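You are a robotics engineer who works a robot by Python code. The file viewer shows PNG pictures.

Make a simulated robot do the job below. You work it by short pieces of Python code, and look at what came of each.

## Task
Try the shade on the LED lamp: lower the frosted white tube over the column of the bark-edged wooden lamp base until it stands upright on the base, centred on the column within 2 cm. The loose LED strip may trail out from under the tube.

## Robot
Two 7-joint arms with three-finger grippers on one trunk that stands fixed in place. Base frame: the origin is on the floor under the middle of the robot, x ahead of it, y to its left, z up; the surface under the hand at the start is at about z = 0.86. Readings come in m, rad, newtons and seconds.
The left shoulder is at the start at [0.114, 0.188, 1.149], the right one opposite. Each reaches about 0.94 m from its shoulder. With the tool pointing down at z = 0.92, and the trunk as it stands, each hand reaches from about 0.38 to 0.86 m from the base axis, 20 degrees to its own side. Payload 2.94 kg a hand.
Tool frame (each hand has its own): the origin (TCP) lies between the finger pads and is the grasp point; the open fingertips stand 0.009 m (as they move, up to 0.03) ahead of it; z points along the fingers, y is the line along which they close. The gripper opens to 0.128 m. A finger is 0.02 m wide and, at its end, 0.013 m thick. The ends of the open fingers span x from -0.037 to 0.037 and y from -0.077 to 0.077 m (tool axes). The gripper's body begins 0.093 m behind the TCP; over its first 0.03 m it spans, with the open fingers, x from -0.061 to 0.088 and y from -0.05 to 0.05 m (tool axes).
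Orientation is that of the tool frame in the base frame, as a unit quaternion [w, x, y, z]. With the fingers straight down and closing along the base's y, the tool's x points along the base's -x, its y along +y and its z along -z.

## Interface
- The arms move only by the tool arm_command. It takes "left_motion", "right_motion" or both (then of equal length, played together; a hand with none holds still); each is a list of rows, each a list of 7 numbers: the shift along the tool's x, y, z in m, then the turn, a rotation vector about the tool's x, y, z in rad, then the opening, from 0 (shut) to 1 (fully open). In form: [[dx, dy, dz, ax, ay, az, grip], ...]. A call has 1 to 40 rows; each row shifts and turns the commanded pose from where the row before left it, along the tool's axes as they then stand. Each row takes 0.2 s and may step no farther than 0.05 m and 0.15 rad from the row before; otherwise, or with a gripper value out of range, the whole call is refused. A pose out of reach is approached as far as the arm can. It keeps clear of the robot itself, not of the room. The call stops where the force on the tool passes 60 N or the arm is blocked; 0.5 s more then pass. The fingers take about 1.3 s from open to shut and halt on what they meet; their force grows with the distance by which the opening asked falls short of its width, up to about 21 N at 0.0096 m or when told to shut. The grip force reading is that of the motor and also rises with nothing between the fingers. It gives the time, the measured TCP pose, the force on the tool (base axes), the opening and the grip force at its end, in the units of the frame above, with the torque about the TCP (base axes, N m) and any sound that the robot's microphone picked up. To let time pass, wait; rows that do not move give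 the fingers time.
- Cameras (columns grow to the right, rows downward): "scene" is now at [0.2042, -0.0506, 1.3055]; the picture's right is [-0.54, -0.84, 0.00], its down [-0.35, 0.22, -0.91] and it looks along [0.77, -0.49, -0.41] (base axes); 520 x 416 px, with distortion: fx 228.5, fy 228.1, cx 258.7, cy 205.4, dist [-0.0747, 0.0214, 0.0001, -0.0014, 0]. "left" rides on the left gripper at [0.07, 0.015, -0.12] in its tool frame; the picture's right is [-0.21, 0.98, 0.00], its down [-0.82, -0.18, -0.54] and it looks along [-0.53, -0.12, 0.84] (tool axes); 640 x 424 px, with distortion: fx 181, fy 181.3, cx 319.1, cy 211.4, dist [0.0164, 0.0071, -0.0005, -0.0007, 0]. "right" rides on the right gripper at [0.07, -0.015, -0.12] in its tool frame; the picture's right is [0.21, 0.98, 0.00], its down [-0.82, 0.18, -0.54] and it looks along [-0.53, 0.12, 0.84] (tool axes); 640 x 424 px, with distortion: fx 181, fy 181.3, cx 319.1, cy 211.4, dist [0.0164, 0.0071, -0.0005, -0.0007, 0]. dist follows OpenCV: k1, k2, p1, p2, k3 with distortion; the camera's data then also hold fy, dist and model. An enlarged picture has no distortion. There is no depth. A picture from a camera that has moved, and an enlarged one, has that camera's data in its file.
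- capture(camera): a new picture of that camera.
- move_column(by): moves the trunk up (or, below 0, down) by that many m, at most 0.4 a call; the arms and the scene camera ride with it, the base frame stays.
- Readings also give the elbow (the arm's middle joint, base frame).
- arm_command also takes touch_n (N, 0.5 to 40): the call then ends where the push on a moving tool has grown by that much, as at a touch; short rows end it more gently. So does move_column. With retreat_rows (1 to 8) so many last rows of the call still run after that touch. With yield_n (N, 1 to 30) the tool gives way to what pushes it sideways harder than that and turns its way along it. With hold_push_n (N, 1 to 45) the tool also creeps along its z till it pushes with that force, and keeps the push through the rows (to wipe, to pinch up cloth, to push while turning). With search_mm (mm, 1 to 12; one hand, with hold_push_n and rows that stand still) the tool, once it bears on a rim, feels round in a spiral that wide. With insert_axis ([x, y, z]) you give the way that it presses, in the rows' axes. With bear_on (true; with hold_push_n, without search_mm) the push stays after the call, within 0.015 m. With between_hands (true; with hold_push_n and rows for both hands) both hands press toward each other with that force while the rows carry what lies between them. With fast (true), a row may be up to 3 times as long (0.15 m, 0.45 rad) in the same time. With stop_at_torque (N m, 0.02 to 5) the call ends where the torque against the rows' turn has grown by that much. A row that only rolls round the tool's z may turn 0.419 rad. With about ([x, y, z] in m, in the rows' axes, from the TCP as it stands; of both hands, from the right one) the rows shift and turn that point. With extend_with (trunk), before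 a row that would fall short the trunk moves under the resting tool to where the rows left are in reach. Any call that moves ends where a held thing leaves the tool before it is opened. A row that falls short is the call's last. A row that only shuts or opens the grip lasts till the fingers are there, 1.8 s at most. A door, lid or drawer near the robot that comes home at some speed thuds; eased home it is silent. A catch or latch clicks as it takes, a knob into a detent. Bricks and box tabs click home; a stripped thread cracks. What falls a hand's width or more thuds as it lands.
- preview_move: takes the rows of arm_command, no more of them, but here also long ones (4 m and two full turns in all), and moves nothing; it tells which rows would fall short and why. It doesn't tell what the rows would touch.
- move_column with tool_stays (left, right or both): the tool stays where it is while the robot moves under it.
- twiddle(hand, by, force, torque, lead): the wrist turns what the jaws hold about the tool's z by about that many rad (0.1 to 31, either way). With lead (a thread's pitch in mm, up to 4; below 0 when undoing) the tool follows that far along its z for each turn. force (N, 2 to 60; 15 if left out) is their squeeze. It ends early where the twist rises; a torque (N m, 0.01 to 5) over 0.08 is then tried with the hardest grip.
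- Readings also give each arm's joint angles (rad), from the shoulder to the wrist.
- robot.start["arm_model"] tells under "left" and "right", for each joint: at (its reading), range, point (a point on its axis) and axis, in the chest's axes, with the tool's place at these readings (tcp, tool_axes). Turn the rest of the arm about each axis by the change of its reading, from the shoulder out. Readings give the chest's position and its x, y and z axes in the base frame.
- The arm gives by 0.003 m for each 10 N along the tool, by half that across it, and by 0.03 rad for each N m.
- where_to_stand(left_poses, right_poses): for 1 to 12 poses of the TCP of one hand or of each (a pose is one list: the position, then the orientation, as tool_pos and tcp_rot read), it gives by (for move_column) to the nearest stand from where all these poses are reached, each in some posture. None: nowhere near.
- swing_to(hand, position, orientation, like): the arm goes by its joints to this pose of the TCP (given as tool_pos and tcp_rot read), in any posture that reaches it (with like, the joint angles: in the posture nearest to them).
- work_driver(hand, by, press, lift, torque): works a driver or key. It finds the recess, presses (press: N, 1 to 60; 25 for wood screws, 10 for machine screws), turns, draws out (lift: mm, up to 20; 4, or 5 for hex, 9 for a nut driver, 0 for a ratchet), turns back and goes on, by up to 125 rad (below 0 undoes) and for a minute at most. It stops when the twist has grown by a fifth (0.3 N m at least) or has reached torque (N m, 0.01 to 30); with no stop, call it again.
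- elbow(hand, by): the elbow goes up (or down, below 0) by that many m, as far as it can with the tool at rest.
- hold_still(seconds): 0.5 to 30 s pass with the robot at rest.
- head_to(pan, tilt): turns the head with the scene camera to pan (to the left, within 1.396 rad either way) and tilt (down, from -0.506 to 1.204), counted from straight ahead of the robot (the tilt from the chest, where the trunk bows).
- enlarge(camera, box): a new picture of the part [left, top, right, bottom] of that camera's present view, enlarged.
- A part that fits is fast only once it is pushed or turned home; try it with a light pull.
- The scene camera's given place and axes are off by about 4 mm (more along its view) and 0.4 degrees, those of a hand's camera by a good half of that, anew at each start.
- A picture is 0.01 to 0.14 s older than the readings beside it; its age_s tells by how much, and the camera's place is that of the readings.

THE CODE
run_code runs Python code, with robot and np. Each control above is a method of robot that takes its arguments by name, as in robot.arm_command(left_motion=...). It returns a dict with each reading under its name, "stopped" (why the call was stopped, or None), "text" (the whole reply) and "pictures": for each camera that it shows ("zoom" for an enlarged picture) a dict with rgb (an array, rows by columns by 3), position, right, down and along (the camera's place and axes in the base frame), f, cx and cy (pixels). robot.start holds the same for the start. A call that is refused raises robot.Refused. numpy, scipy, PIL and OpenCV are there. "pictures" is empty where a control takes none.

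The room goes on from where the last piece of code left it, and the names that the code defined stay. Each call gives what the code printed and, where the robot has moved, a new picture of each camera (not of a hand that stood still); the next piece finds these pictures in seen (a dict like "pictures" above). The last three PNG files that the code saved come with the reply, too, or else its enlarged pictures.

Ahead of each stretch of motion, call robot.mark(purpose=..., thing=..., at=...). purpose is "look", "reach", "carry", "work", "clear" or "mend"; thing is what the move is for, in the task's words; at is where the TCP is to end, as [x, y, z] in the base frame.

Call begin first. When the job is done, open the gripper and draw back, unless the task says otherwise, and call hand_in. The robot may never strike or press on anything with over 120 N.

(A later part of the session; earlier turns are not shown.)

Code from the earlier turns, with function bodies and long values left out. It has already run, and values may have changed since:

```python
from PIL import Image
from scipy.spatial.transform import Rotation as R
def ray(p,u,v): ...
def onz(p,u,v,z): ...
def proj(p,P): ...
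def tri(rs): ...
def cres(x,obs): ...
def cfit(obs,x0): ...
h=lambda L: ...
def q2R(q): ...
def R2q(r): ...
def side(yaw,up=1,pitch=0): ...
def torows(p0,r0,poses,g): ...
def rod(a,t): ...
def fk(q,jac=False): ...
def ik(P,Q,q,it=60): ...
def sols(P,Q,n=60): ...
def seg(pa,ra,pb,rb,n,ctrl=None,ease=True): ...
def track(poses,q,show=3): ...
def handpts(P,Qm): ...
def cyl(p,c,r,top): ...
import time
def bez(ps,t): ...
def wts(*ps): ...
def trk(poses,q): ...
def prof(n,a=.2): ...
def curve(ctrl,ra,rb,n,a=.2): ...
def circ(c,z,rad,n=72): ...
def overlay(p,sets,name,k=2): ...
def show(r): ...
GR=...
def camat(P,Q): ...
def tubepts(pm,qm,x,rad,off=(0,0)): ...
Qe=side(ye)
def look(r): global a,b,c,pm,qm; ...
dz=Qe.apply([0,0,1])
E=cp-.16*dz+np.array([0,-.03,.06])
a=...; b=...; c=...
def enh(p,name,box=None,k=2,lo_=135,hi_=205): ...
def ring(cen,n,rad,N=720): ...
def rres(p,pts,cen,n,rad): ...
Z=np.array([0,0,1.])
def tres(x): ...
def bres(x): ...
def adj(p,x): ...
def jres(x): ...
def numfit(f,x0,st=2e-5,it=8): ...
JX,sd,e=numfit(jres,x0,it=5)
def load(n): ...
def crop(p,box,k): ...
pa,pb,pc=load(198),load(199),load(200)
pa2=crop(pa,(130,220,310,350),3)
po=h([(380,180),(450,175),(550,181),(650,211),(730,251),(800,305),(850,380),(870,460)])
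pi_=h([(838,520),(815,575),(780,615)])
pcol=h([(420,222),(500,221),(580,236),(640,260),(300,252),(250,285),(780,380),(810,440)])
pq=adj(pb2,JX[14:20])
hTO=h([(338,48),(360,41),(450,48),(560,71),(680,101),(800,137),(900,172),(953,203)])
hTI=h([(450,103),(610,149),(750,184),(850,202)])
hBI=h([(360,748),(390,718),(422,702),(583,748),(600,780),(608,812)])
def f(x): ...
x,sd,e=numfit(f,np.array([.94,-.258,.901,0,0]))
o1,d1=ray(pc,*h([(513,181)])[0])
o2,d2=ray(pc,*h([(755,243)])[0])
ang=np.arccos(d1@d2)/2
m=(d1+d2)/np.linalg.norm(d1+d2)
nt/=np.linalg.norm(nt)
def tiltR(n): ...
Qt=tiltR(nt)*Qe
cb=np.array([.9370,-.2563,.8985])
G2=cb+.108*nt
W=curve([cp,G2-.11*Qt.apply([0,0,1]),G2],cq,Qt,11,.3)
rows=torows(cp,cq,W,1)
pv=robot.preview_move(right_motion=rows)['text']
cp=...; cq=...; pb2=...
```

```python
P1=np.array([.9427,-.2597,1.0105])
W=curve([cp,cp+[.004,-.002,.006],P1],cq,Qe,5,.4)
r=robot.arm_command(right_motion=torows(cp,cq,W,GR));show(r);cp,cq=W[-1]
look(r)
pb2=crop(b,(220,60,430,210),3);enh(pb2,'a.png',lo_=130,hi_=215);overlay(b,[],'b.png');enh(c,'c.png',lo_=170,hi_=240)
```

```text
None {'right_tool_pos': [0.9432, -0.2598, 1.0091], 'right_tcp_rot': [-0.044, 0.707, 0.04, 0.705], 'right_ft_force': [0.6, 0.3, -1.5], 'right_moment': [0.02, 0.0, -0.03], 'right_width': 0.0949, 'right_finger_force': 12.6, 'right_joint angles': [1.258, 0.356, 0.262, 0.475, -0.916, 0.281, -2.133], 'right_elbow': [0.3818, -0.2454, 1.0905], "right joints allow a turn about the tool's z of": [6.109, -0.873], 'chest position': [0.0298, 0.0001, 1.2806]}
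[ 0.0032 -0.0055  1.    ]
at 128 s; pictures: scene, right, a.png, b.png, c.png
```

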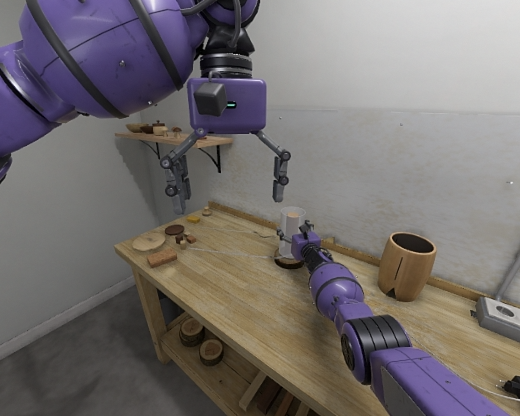

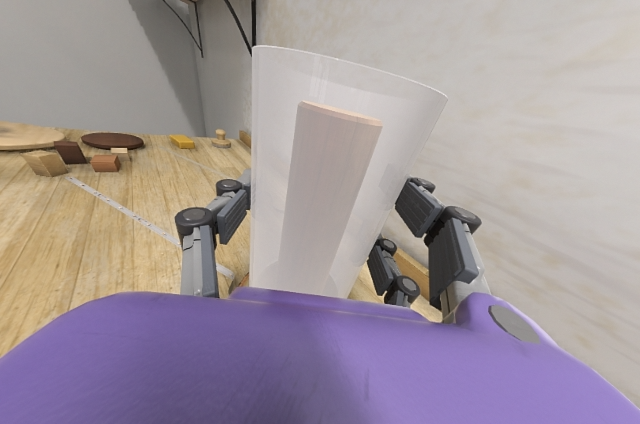

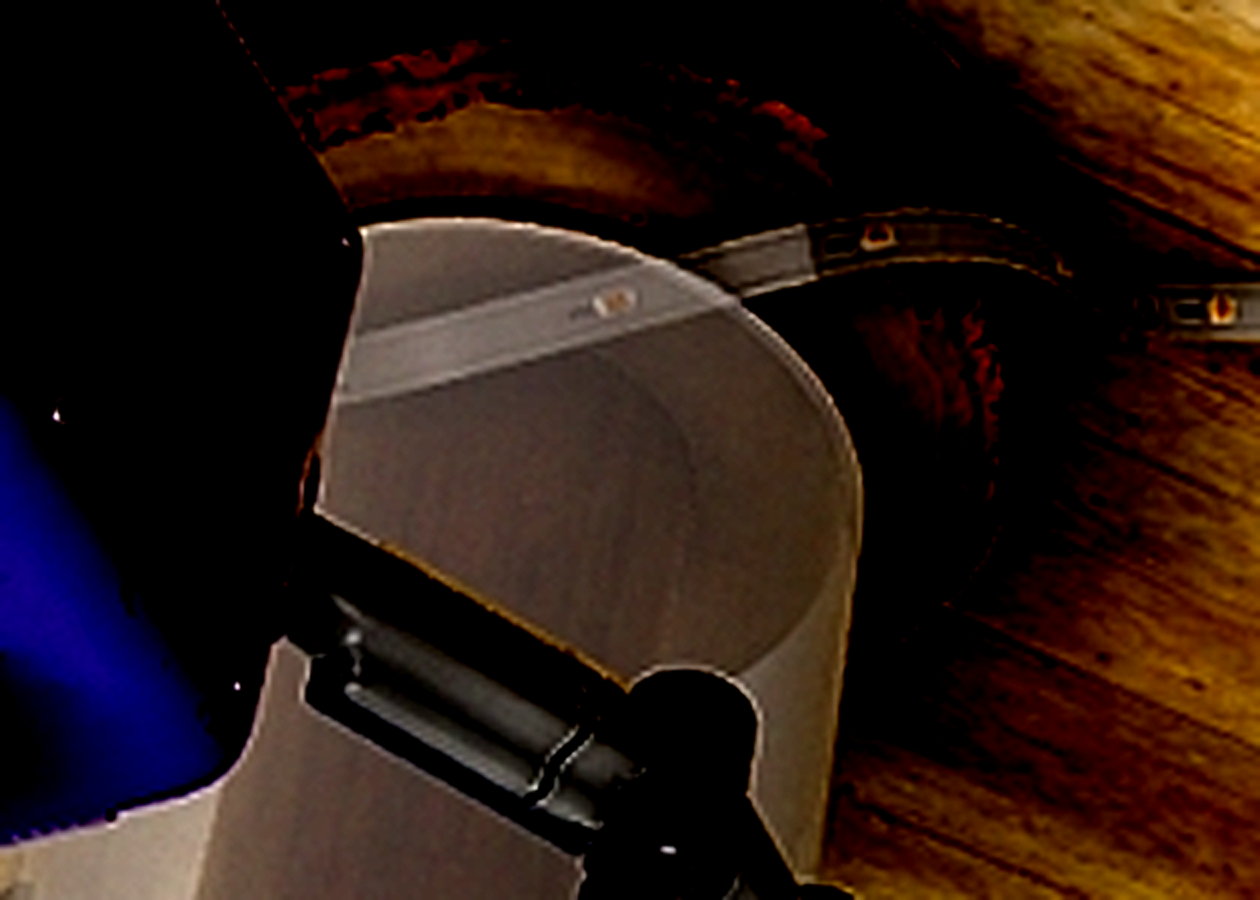

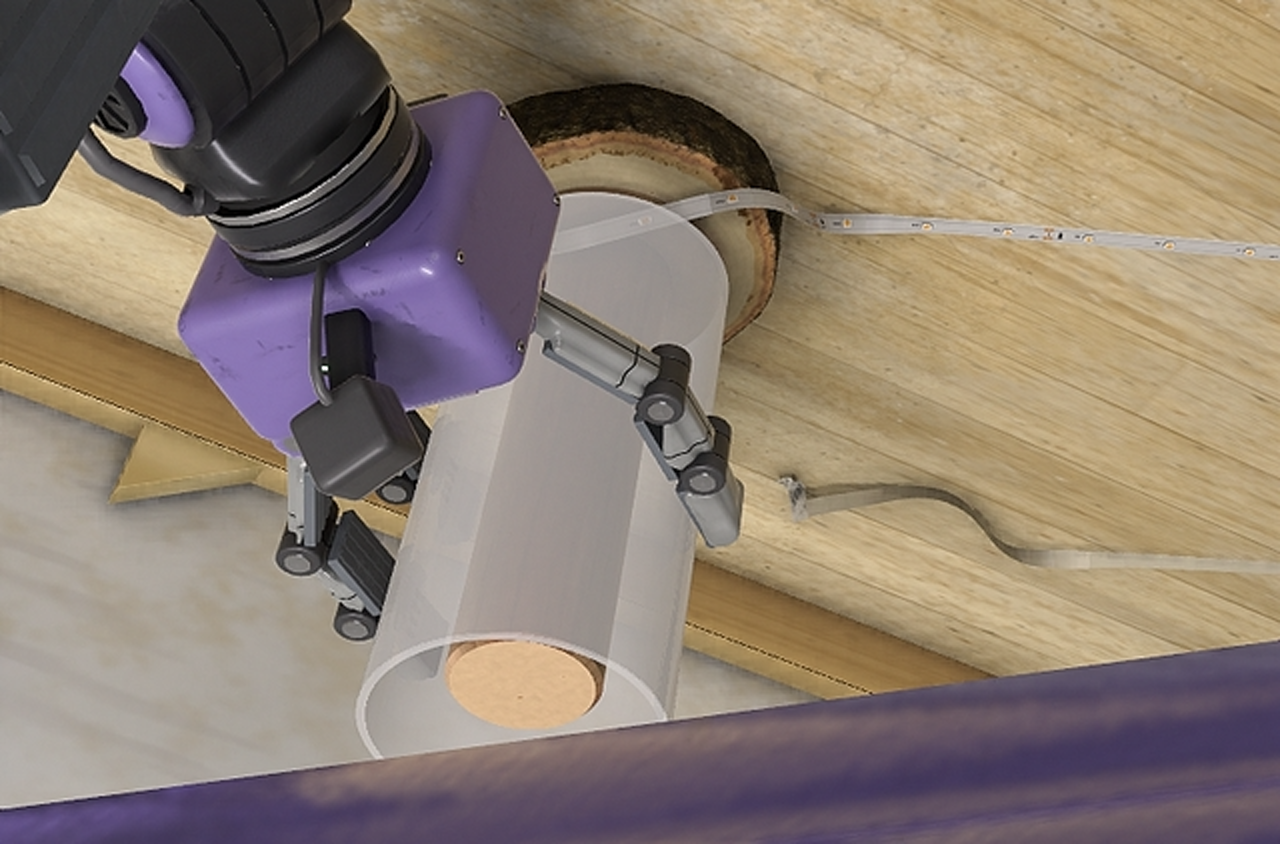

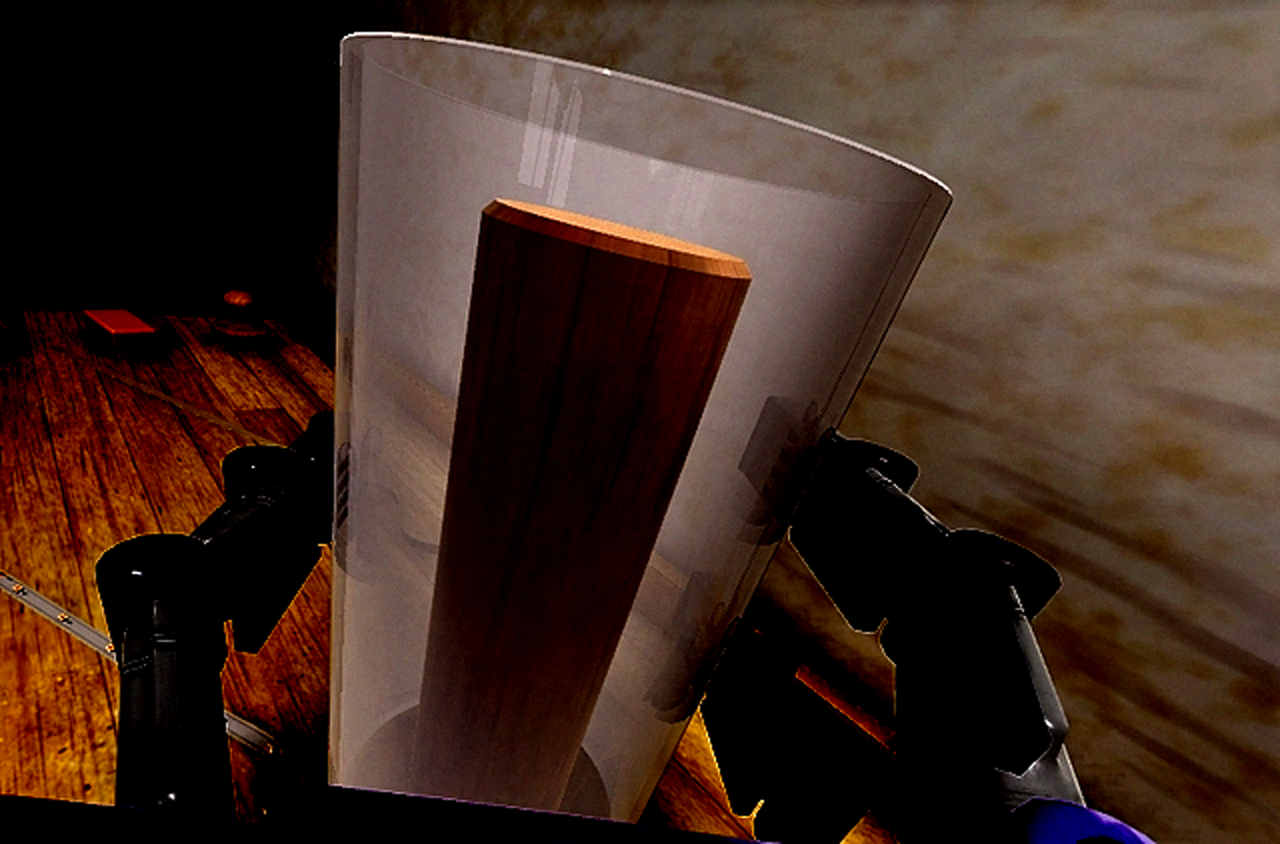

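```python
po=h([(370,223),(450,215),(550,224),(630,247),(740,303),(800,355),(845,425),(863,495)]);pi_=h([(835,550),(810,605),(760,660)])
pq=adj(pb2,JX[14:20])
for dzz in (.002,.003,.004,.005):
    f=lambda x:np.array(rres(pq,po,np.array([x[0],x[1],JX[10]+dzz]),Z,JX[5])+rres(pq,pi_,np.array([x[0],x[1],JX[10]+dzz]),Z,JX[6]))
    x,sd,e=numfit(f,JX[8:10].copy(),it=4);print(dzz,x-JX[8:10],e)
print('collar res',np.round(rres(pq,pcol,JX[8:11],Z,JX[11]),2))
hTO=h([(341,39),(365,31),(450,38),(560,60),(680,90),(800,126),(900,161),(952,192)])
hTI=h([(450,99),(610,147),(750,181),(850,198)])
hBI=h([(360,750),(390,718),(418,704),(582,747),(600,780),(608,812)])
def f(x):
    n=np.array([x[3],x[4],1]);n/=np.linalg.norm(n);cb=x[:3];ct=cb+JX[7]*n
    return np.array(rres(c,hTO,ct,n,JX[5])+rres(c,hTI,ct,n,JX[6])+rres(c,hBI,cb,n,JX[6]))
x,sd,e=numfit(f,np.array([.94,-.258,.901,0,0]));print('tube in hand cam',x,sd,e)
def colaxis(p,L,Rr,rad):
    ns=[]
    for (u1,v1),(u2,v2) in (h(L),h(Rr)):
        n=np.cross(ray(p,u1,v1)[1],ray(p,u2,v2)[1]);ns.append(n/np.linalg.norm(n))
    ns=[n*np.sign(n@(np.array([.94,-.259,1])-p['position'])) for n in ns];N=np.array(ns)
    return [np.linalg.solve(N[:,:2],rad+N@p['position']-N[:,2]*z) for z in (.9,1.07)]
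print('col',colaxis(c,[(481,230),(420,720)],[(746,295),(590,720)],.025),'tube',colaxis(c,[(341,60),(329,770)],[(942,220),(650,805)],JX[5]))
print('before col',colaxis(pc,[(497,210),(427,700)],[(760,275),(594,715)],.025),'tube',colaxis(pc,[(338,60),(329,770)],[(945,225),(650,805)],JX[5]))
```

```text
0.002 [ 0.003  -0.0013] 0.13553103695296687
0.003 [ 0.002  -0.0009] 0.15053219997928247
0.004 [ 0.0011 -0.0006] 0.16689570195980985
0.005 [ 0.0002 -0.0002] 0.18436621585254145
collar res [-0.33 -0.26 -0.43 -0.84 -0.21 -0.65 -1.76 -1.28]
tube in hand cam [ 0.9412 -0.2588  0.9042  0.0079 -0.0028] [0.0008 0.0005 0.0002 0.0066 0.0047] 0.24501554036540255
col [array([ 0.9457, -0.2602]), array([ 0.9438, -0.2594])] tube [array([ 0.9398, -0.2598]), array([ 0.9422, -0.2594])]
before col [array([ 0.9444, -0.2608]), array([ 0.9437, -0.2602])] tube [array([ 0.9373, -0.2596]), array([ 0.938 , -0.2586])]
at 128 s; pictures: none, as the robot has not moved
```

```python
rows=[[-.001,0,0,0,0,0,GR]]*11
r=robot.arm_command(right_motion=rows,touch_n=8);show(r)
look(r)
pb2=crop(b,(220,60,430,210),3);enh(pb2,'a.png',lo_=110,hi_=215);overlay(b,[],'b.png');enh(c,'c.png',lo_=160,hi_=240)
```

```text
None {'right_tool_pos': [0.9442, -0.2592, 1.0011], 'right_tcp_rot': [-0.042, 0.706, 0.041, 0.705], 'right_ft_force': [0.2, -1.6, 3.4], 'right_moment': [-0.09, -0.07, -0.06], 'right_width': 0.0949, 'right_finger_force': 11.9, 'right_joint angles': [1.295, 0.346, 0.358, 0.375, -0.883, 0.337, -2.271], 'right_elbow': [0.3889, -0.2425, 1.1032], "right joints allow a turn about the tool's z of": [5.76, -0.698], 'chest position': [0.0297, -0.0012, 1.2801]}
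[ 0.0015 -0.0013  1.    ]
at 134 s; pictures: scene, right, a.png, b.png, c.png
```

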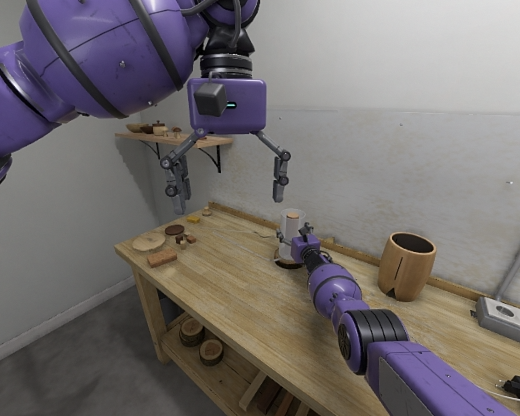

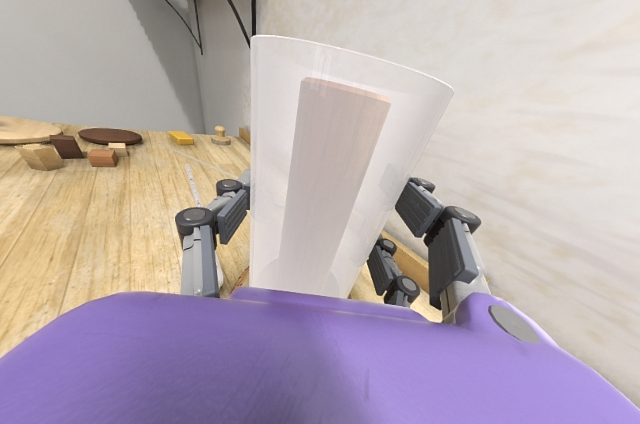

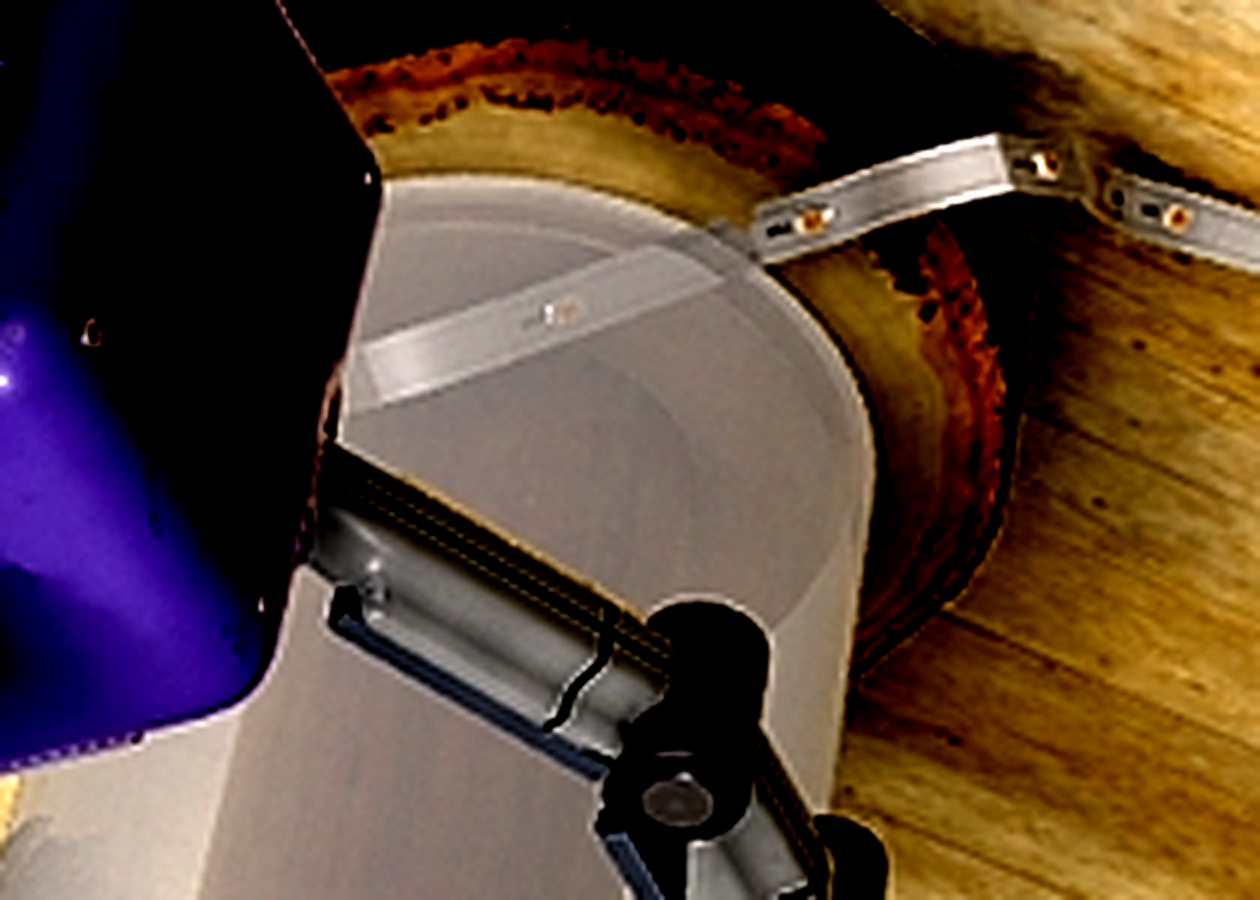

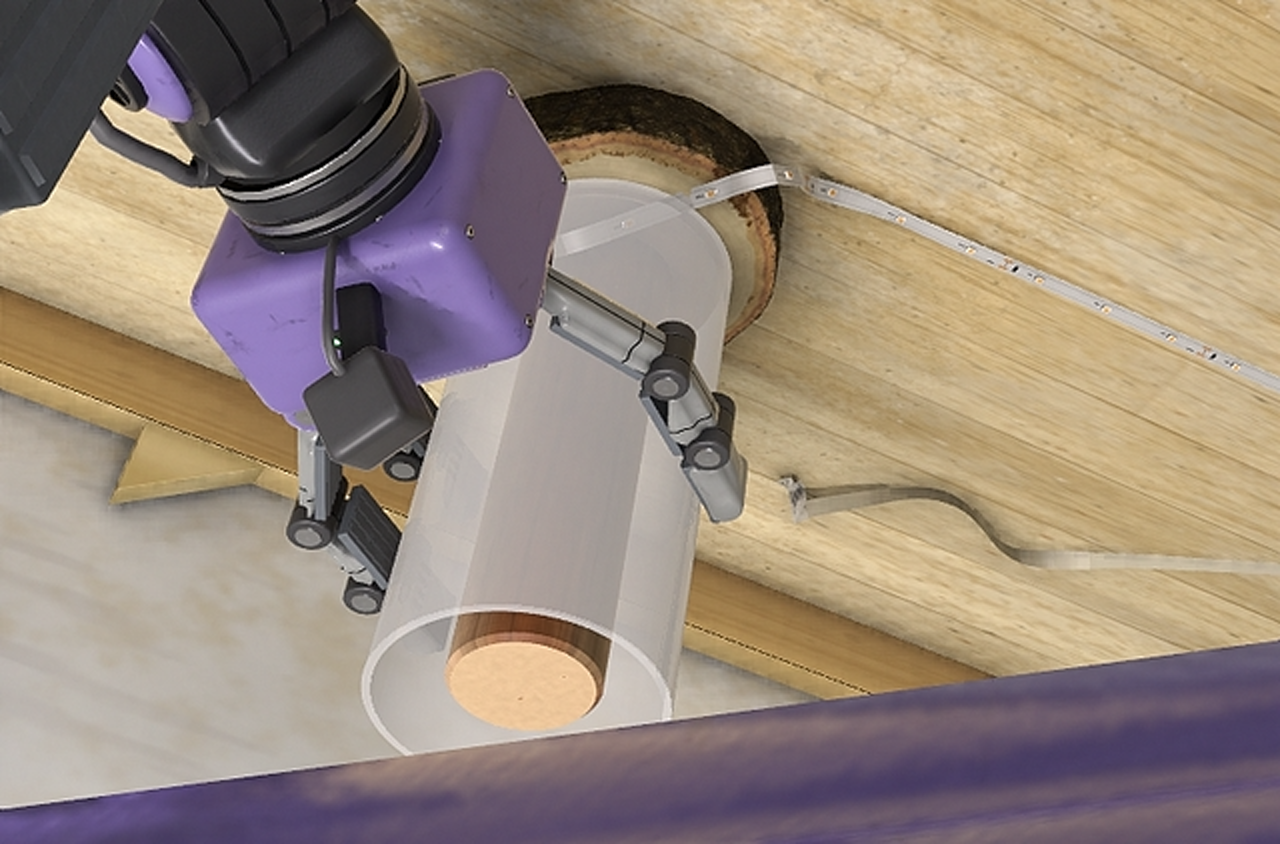

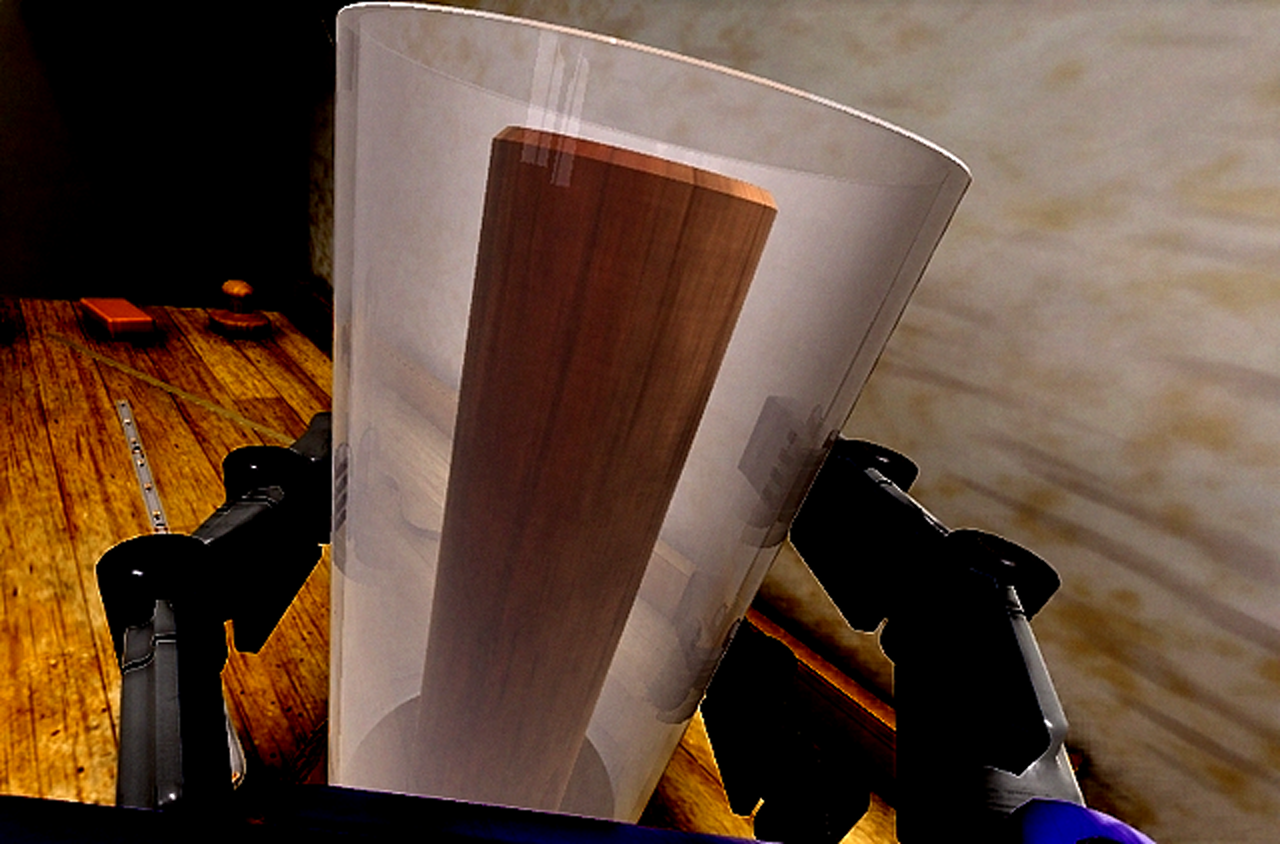

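```python
hTO=h([(336,12),(360,1),(450,5),(560,27),(680,57),(800,91),(900,125),(971,177)])
hTI=h([(450,76),(610,124),(750,160),(850,179)])
hBI=h([(360,740),(390,712),(420,695),(586,738),(603,770),(612,805)])
po=h([(390,176),(470,171),(560,179),(650,205),(790,282),(840,345),(868,405),(876,465)]);pi_=h([(840,520),(820,570),(785,610)])
lto=h([(360,690),(385,640),(440,610),(500,604),(570,613),(640,655),(672,705),(395,745)])
pq=adj(pb2,JX[14:20]);bq=adj(b,JX[14:20])
def f(x):
    n=np.array([x[3],x[4],1]);n/=np.linalg.norm(n);cb=x[:3];ct=cb+JX[7]*n
    return np.array(rres(c,hTO,ct,n,JX[5])+rres(c,hTI,ct,n,JX[6])+rres(c,hBI,cb,n,JX[6]))
x,sd,e=numfit(f,np.array([.94,-.258,.901,0,0]));print('tube in hand cam',x,sd,e)
for dzz in (-.004,-.003,-.002,-.001):
    f=lambda x:np.array(rres(pq,po,np.array([x[0],x[1],JX[10]+dzz]),Z,JX[5])+rres(pq,pi_,np.array([x[0],x[1],JX[10]+dzz]),Z,JX[6]))
    x,sd,e=numfit(f,JX[8:10].copy(),it=4)
    f=lambda x:np.array(rres(bq,lto,np.array([x[0],x[1],JX[10]+dzz+JX[7]]),Z,JX[5]))
    x2,sd,e2=numfit(f,JX[8:10].copy(),it=4);print(dzz,x-JX[8:10],e,x2-JX[8:10]-JX[20:22]*.185,e2)
s1=robot.enlarge(camera='left',box=[250,215,430,300])['pictures']['zoom']
time.sleep(1)
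s2=robot.enlarge(camera='left',box=[250,215,430,300])['pictures']['zoom']
overlay(s1,[],'a.png');overlay(s2,[],'b.png');overlay(a,[],'c.png')
```

```text
tube in hand cam [ 0.9422 -0.2591  0.8972 -0.0106 -0.001 ] [0.0008 0.0005 0.0002 0.0059 0.0037] 0.2457591343464888
-0.004 [0.0007 0.0004] 0.27034777794106535 [-0.002   0.0001] 0.49342609396572973
-0.003 [-0.0002  0.0007] 0.2730459390792798 [-0.0032  0.0008] 0.5100676219747242
-0.002 [-0.0011  0.0011] 0.27729153587228783 [-0.0045  0.0015] 0.5324100584045827
-0.001 [-0.002   0.0014] 0.2830438792216776 [-0.0057  0.0021] 0.5592270665302773
at 138 s; pictures: a.png, b.png, c.png
```

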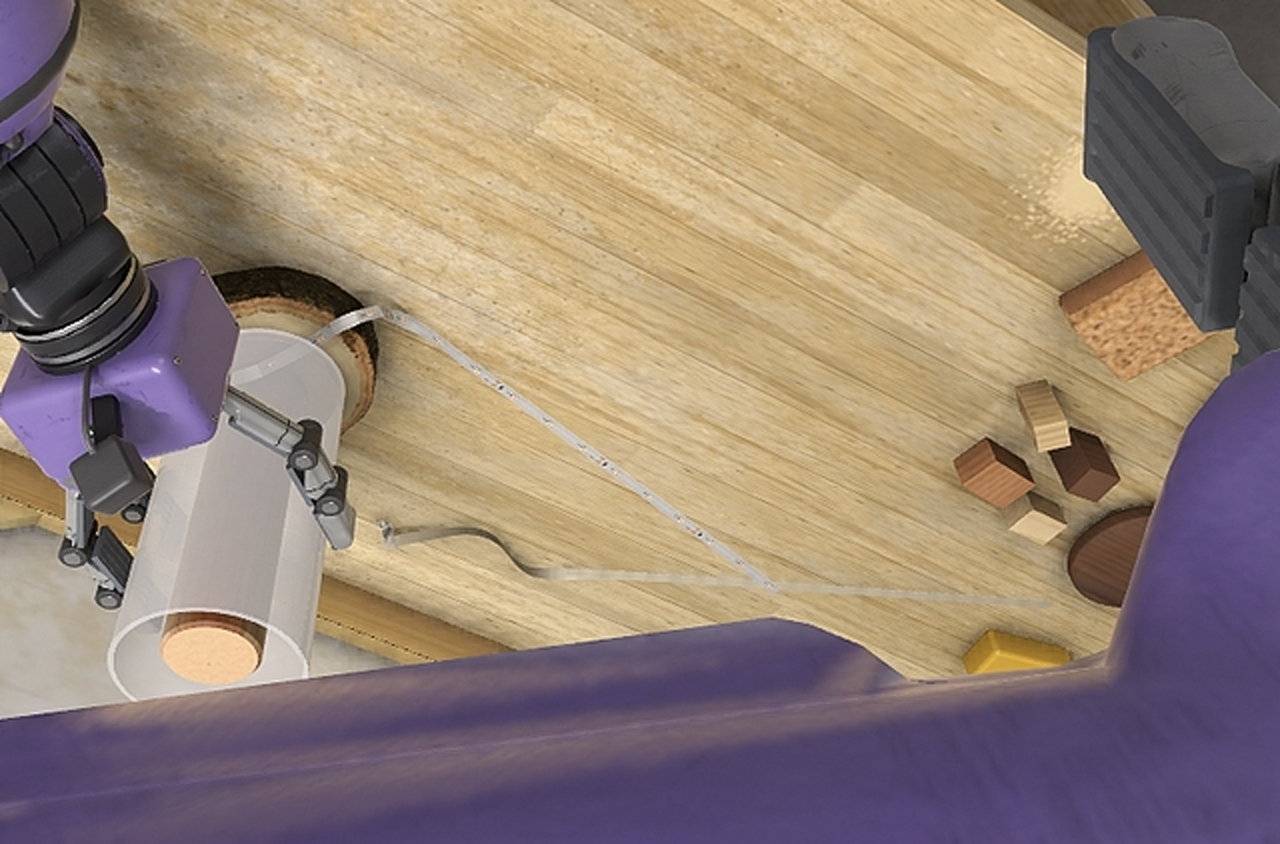

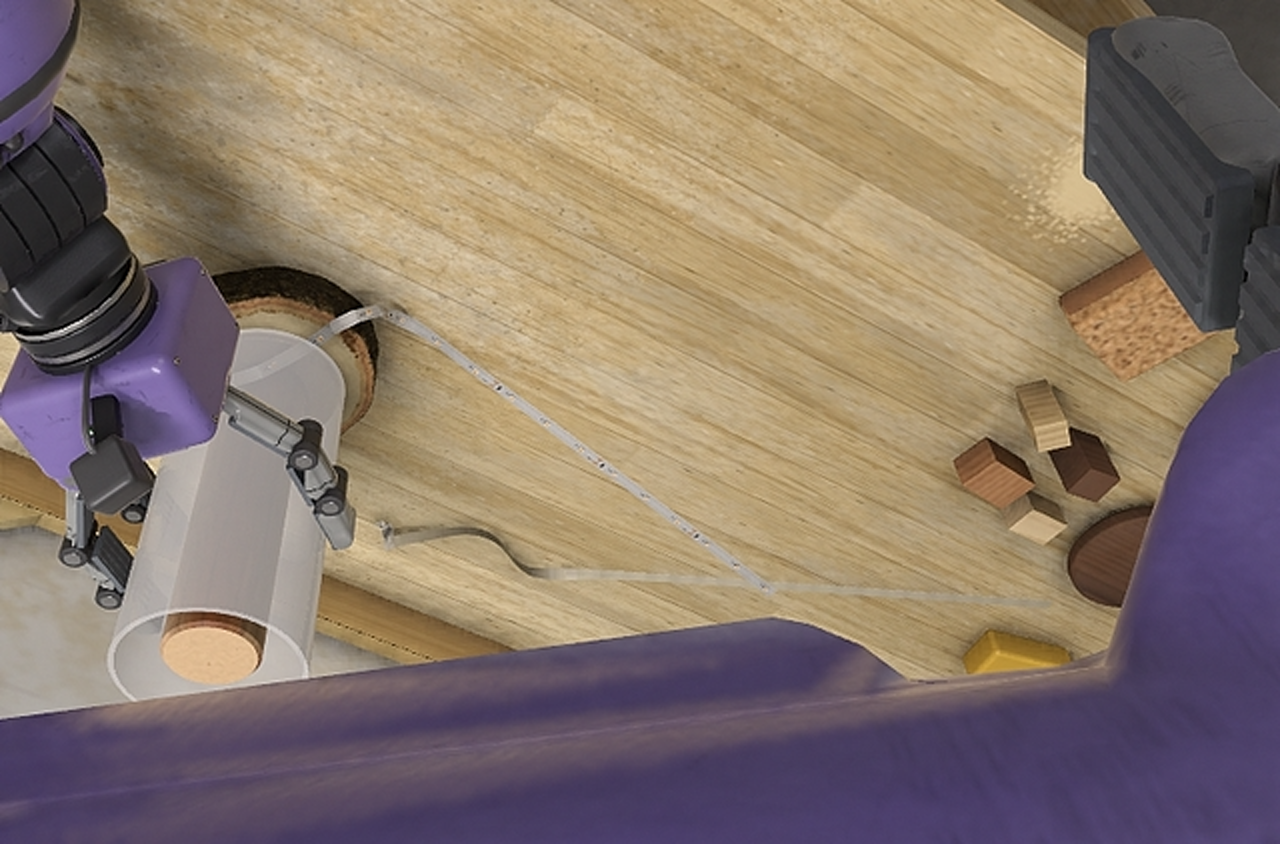

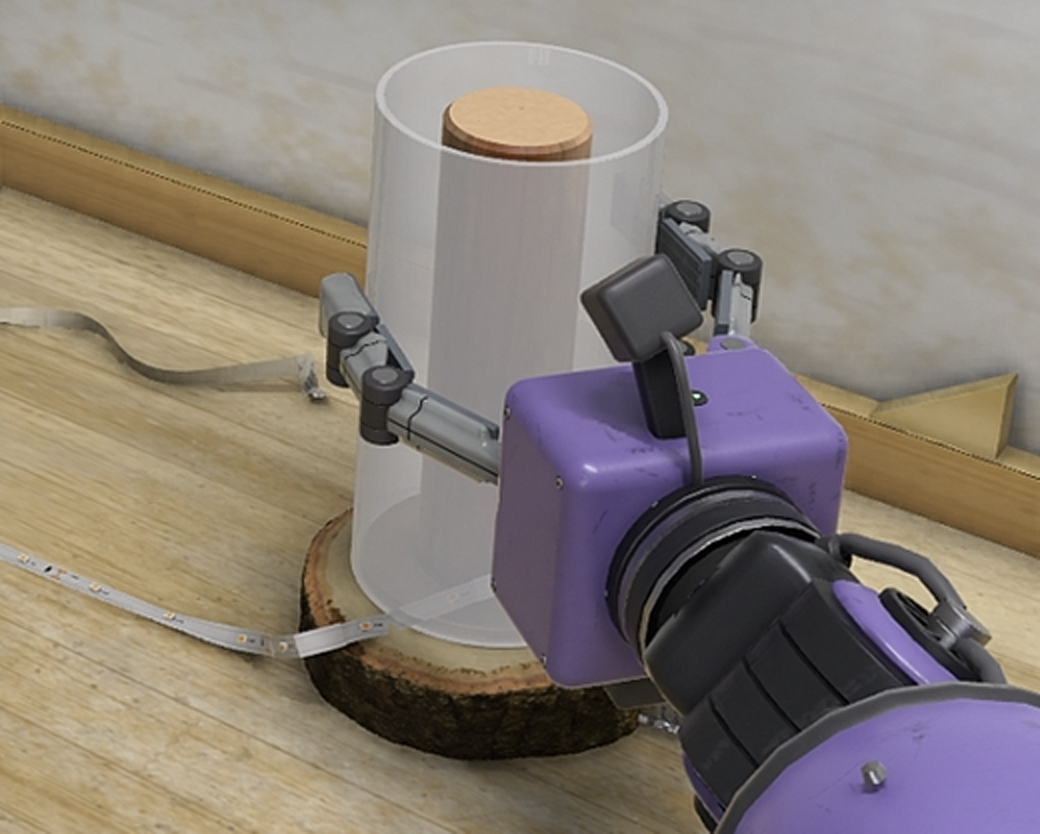

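```python
cp=P1-np.array([0,0,.011])
E=cp-.16*dz+np.array([0,-.02,.065])
W=curve([cp,cp-.11*dz,E],Qe,Qe,10,.3)
rows=[[0,0,0,0,0,0,1]]+torows(cp,Qe,W,1)
pv=robot.preview_move(right_motion=rows)['text'];print(pv)
if 'every row' in pv:
    robot.mark(purpose='clear',thing='frosted white tube',at=[float(x) for x in E])
    r=robot.arm_command(right_motion=rows);show(r)
    s3=robot.enlarge(camera='left',box=[250,215,430,300])['pictures']['zoom']
    b=robot.enlarge(camera='left',box=[235,228,345,305])['pictures']['zoom']
    c=robot.enlarge(camera='right',box=[170,115,420,285])['pictures']['zoom']
    overlay(s3,[],'a.png');overlay(b,[],'b.png');overlay(c,[],'c.png')
```

```text
every row is in reach
None {'right_tool_pos': [0.7832, -0.2986, 1.0637], 'right_tcp_rot': [-0.043, 0.707, 0.041, 0.705], 'right_ft_force': [-0.5, 0.5, 0.4], 'right_moment': [0.01, 0.0, -0.05], 'right_width': 0.1278, 'right_finger_force': 0.0, 'right_joint angles': [0.761, 0.939, -0.435, 1.56, -0.52, -0.344, -1.627], 'right_elbow': [0.2342, -0.4508, 1.0763], "right joints allow a turn about the tool's z of": [6.283, -2.443], 'chest position': [0.0302, -0.0012, 1.2798]}
at 145 s; pictures: scene, right, a.png, b.png, c.png
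```

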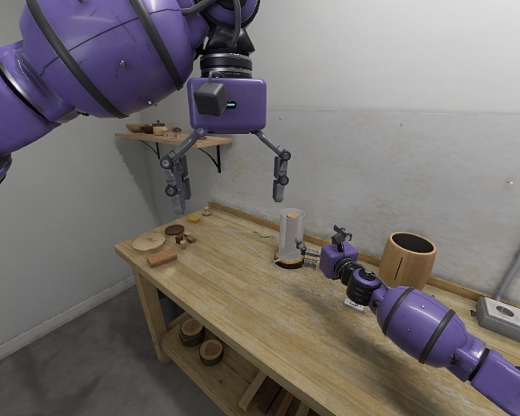

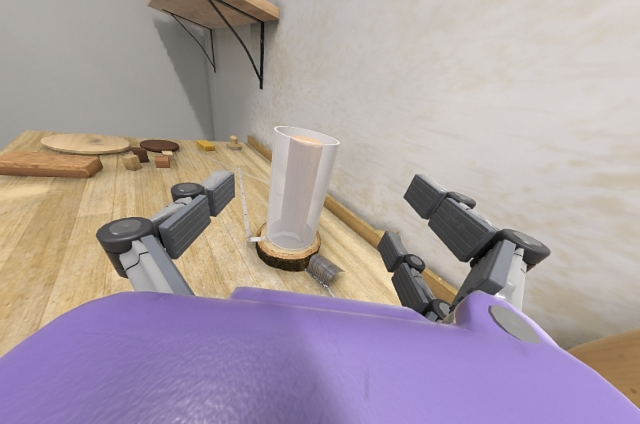

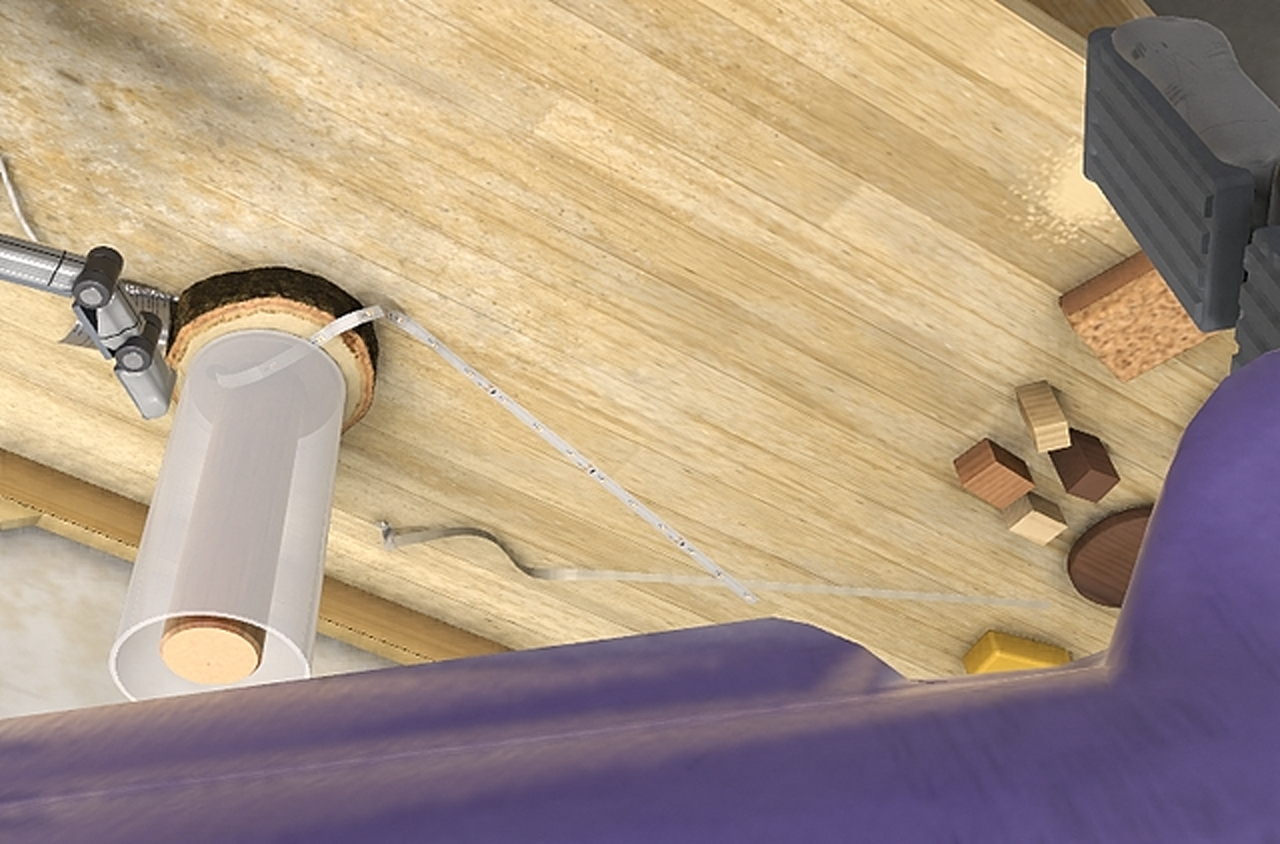

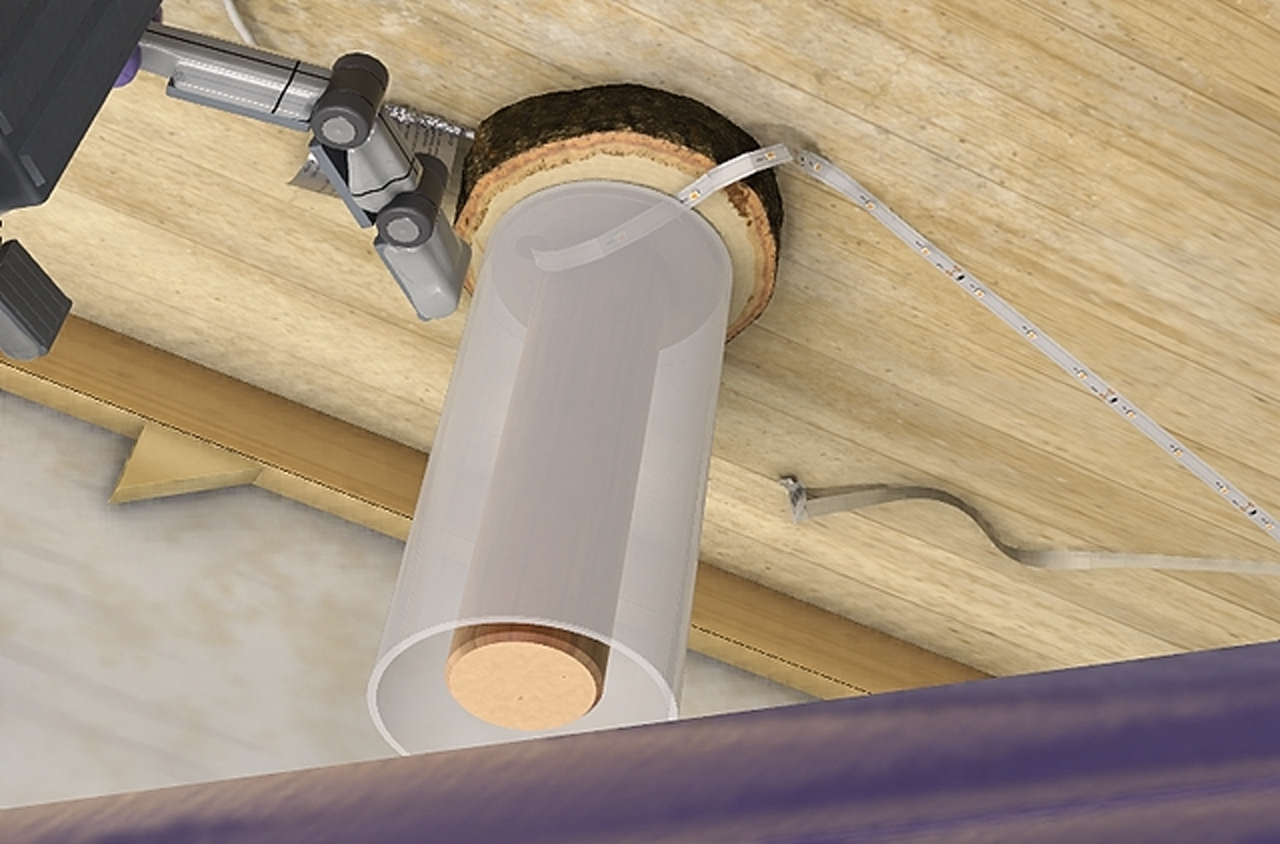

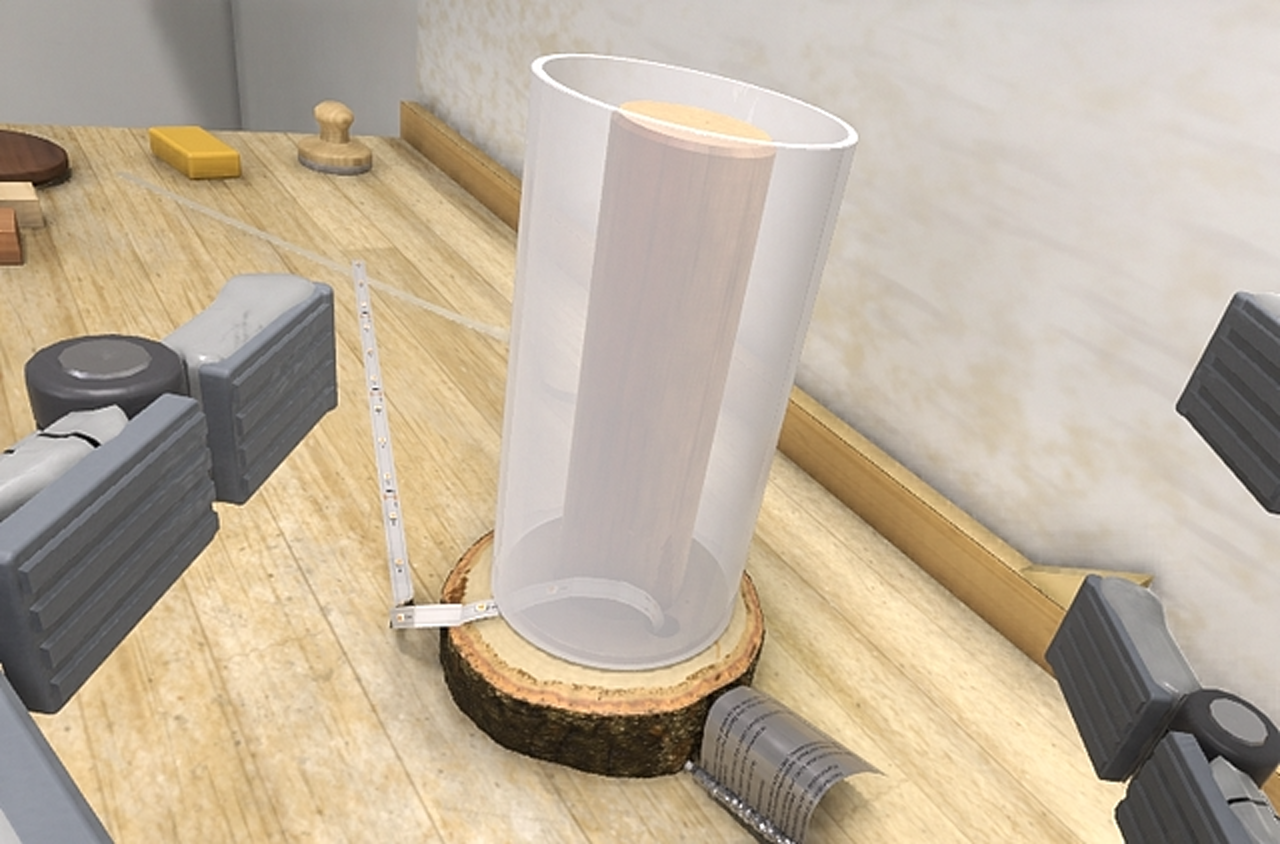

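```python
TO2=[(c,h([(530,68),(560,54),(620,55),(700,69),(790,96),(859,137),(820,149),(740,142),(650,123),(570,96)])),(b,h([(367,697),(392,650),(450,621),(510,615),(580,626),(650,670),(678,715),(395,748)]))]
BO2=[(c,h([(497,605),(520,640),(570,664),(625,671),(680,662),(722,635)])),(b,h([(487,245),(515,205),(560,185),(605,180),(655,190),(715,228),(733,270)]))]
def f(x):
    n=np.array([x[3],x[4],1]);n/=np.linalg.norm(n);o=[]
    for L,cen in ((TO2,x[:3]+JX[7]*n),(BO2,x[:3])):
        for p,pts in L:o+=rres(adj(p,JX[14:20]),pts,cen,n,JX[5])
    return np.array(o)
x,sd,e=numfit(f,np.array([.94,-.258,.898,0,0]));col,_=tri([ray(adj(b,JX[14:20]),*h([(522,686)])[0]),ray(c,*h([(696,124)])[0])])
print(x,e,'tilt',np.degrees(np.hypot(*x[3:5])),'bottom off',x[:3]-JX[8:11],'top off',x[:2]+JX[7]*x[3:5]-col[:2])
ims=[]
for k in range(3):
    rr=robot.hold_still(seconds=3)
    ims.append(robot.enlarge(camera='left',box=[250,215,430,300])['pictures']['zoom'])
c5=robot.enlarge(camera='right',box=[170,115,420,285])['pictures']['zoom']
Image.fromarray(np.vstack([np.hstack([s3['rgb'],ims[0]['rgb']]),np.hstack([ims[1]['rgb'],ims[2]['rgb']])])).save('a.png');overlay(c5,[],'b.png')
```

```text
[ 0.9411 -0.2585  0.896   0.0129 -0.0008] 0.5849533620899979 tilt 0.7430250041292489 bottom off [ 0.0023  0.0004 -0.0045] top off [0.0027 0.0005]
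at 156 s; pictures: scene, right, a.png, b.png
```

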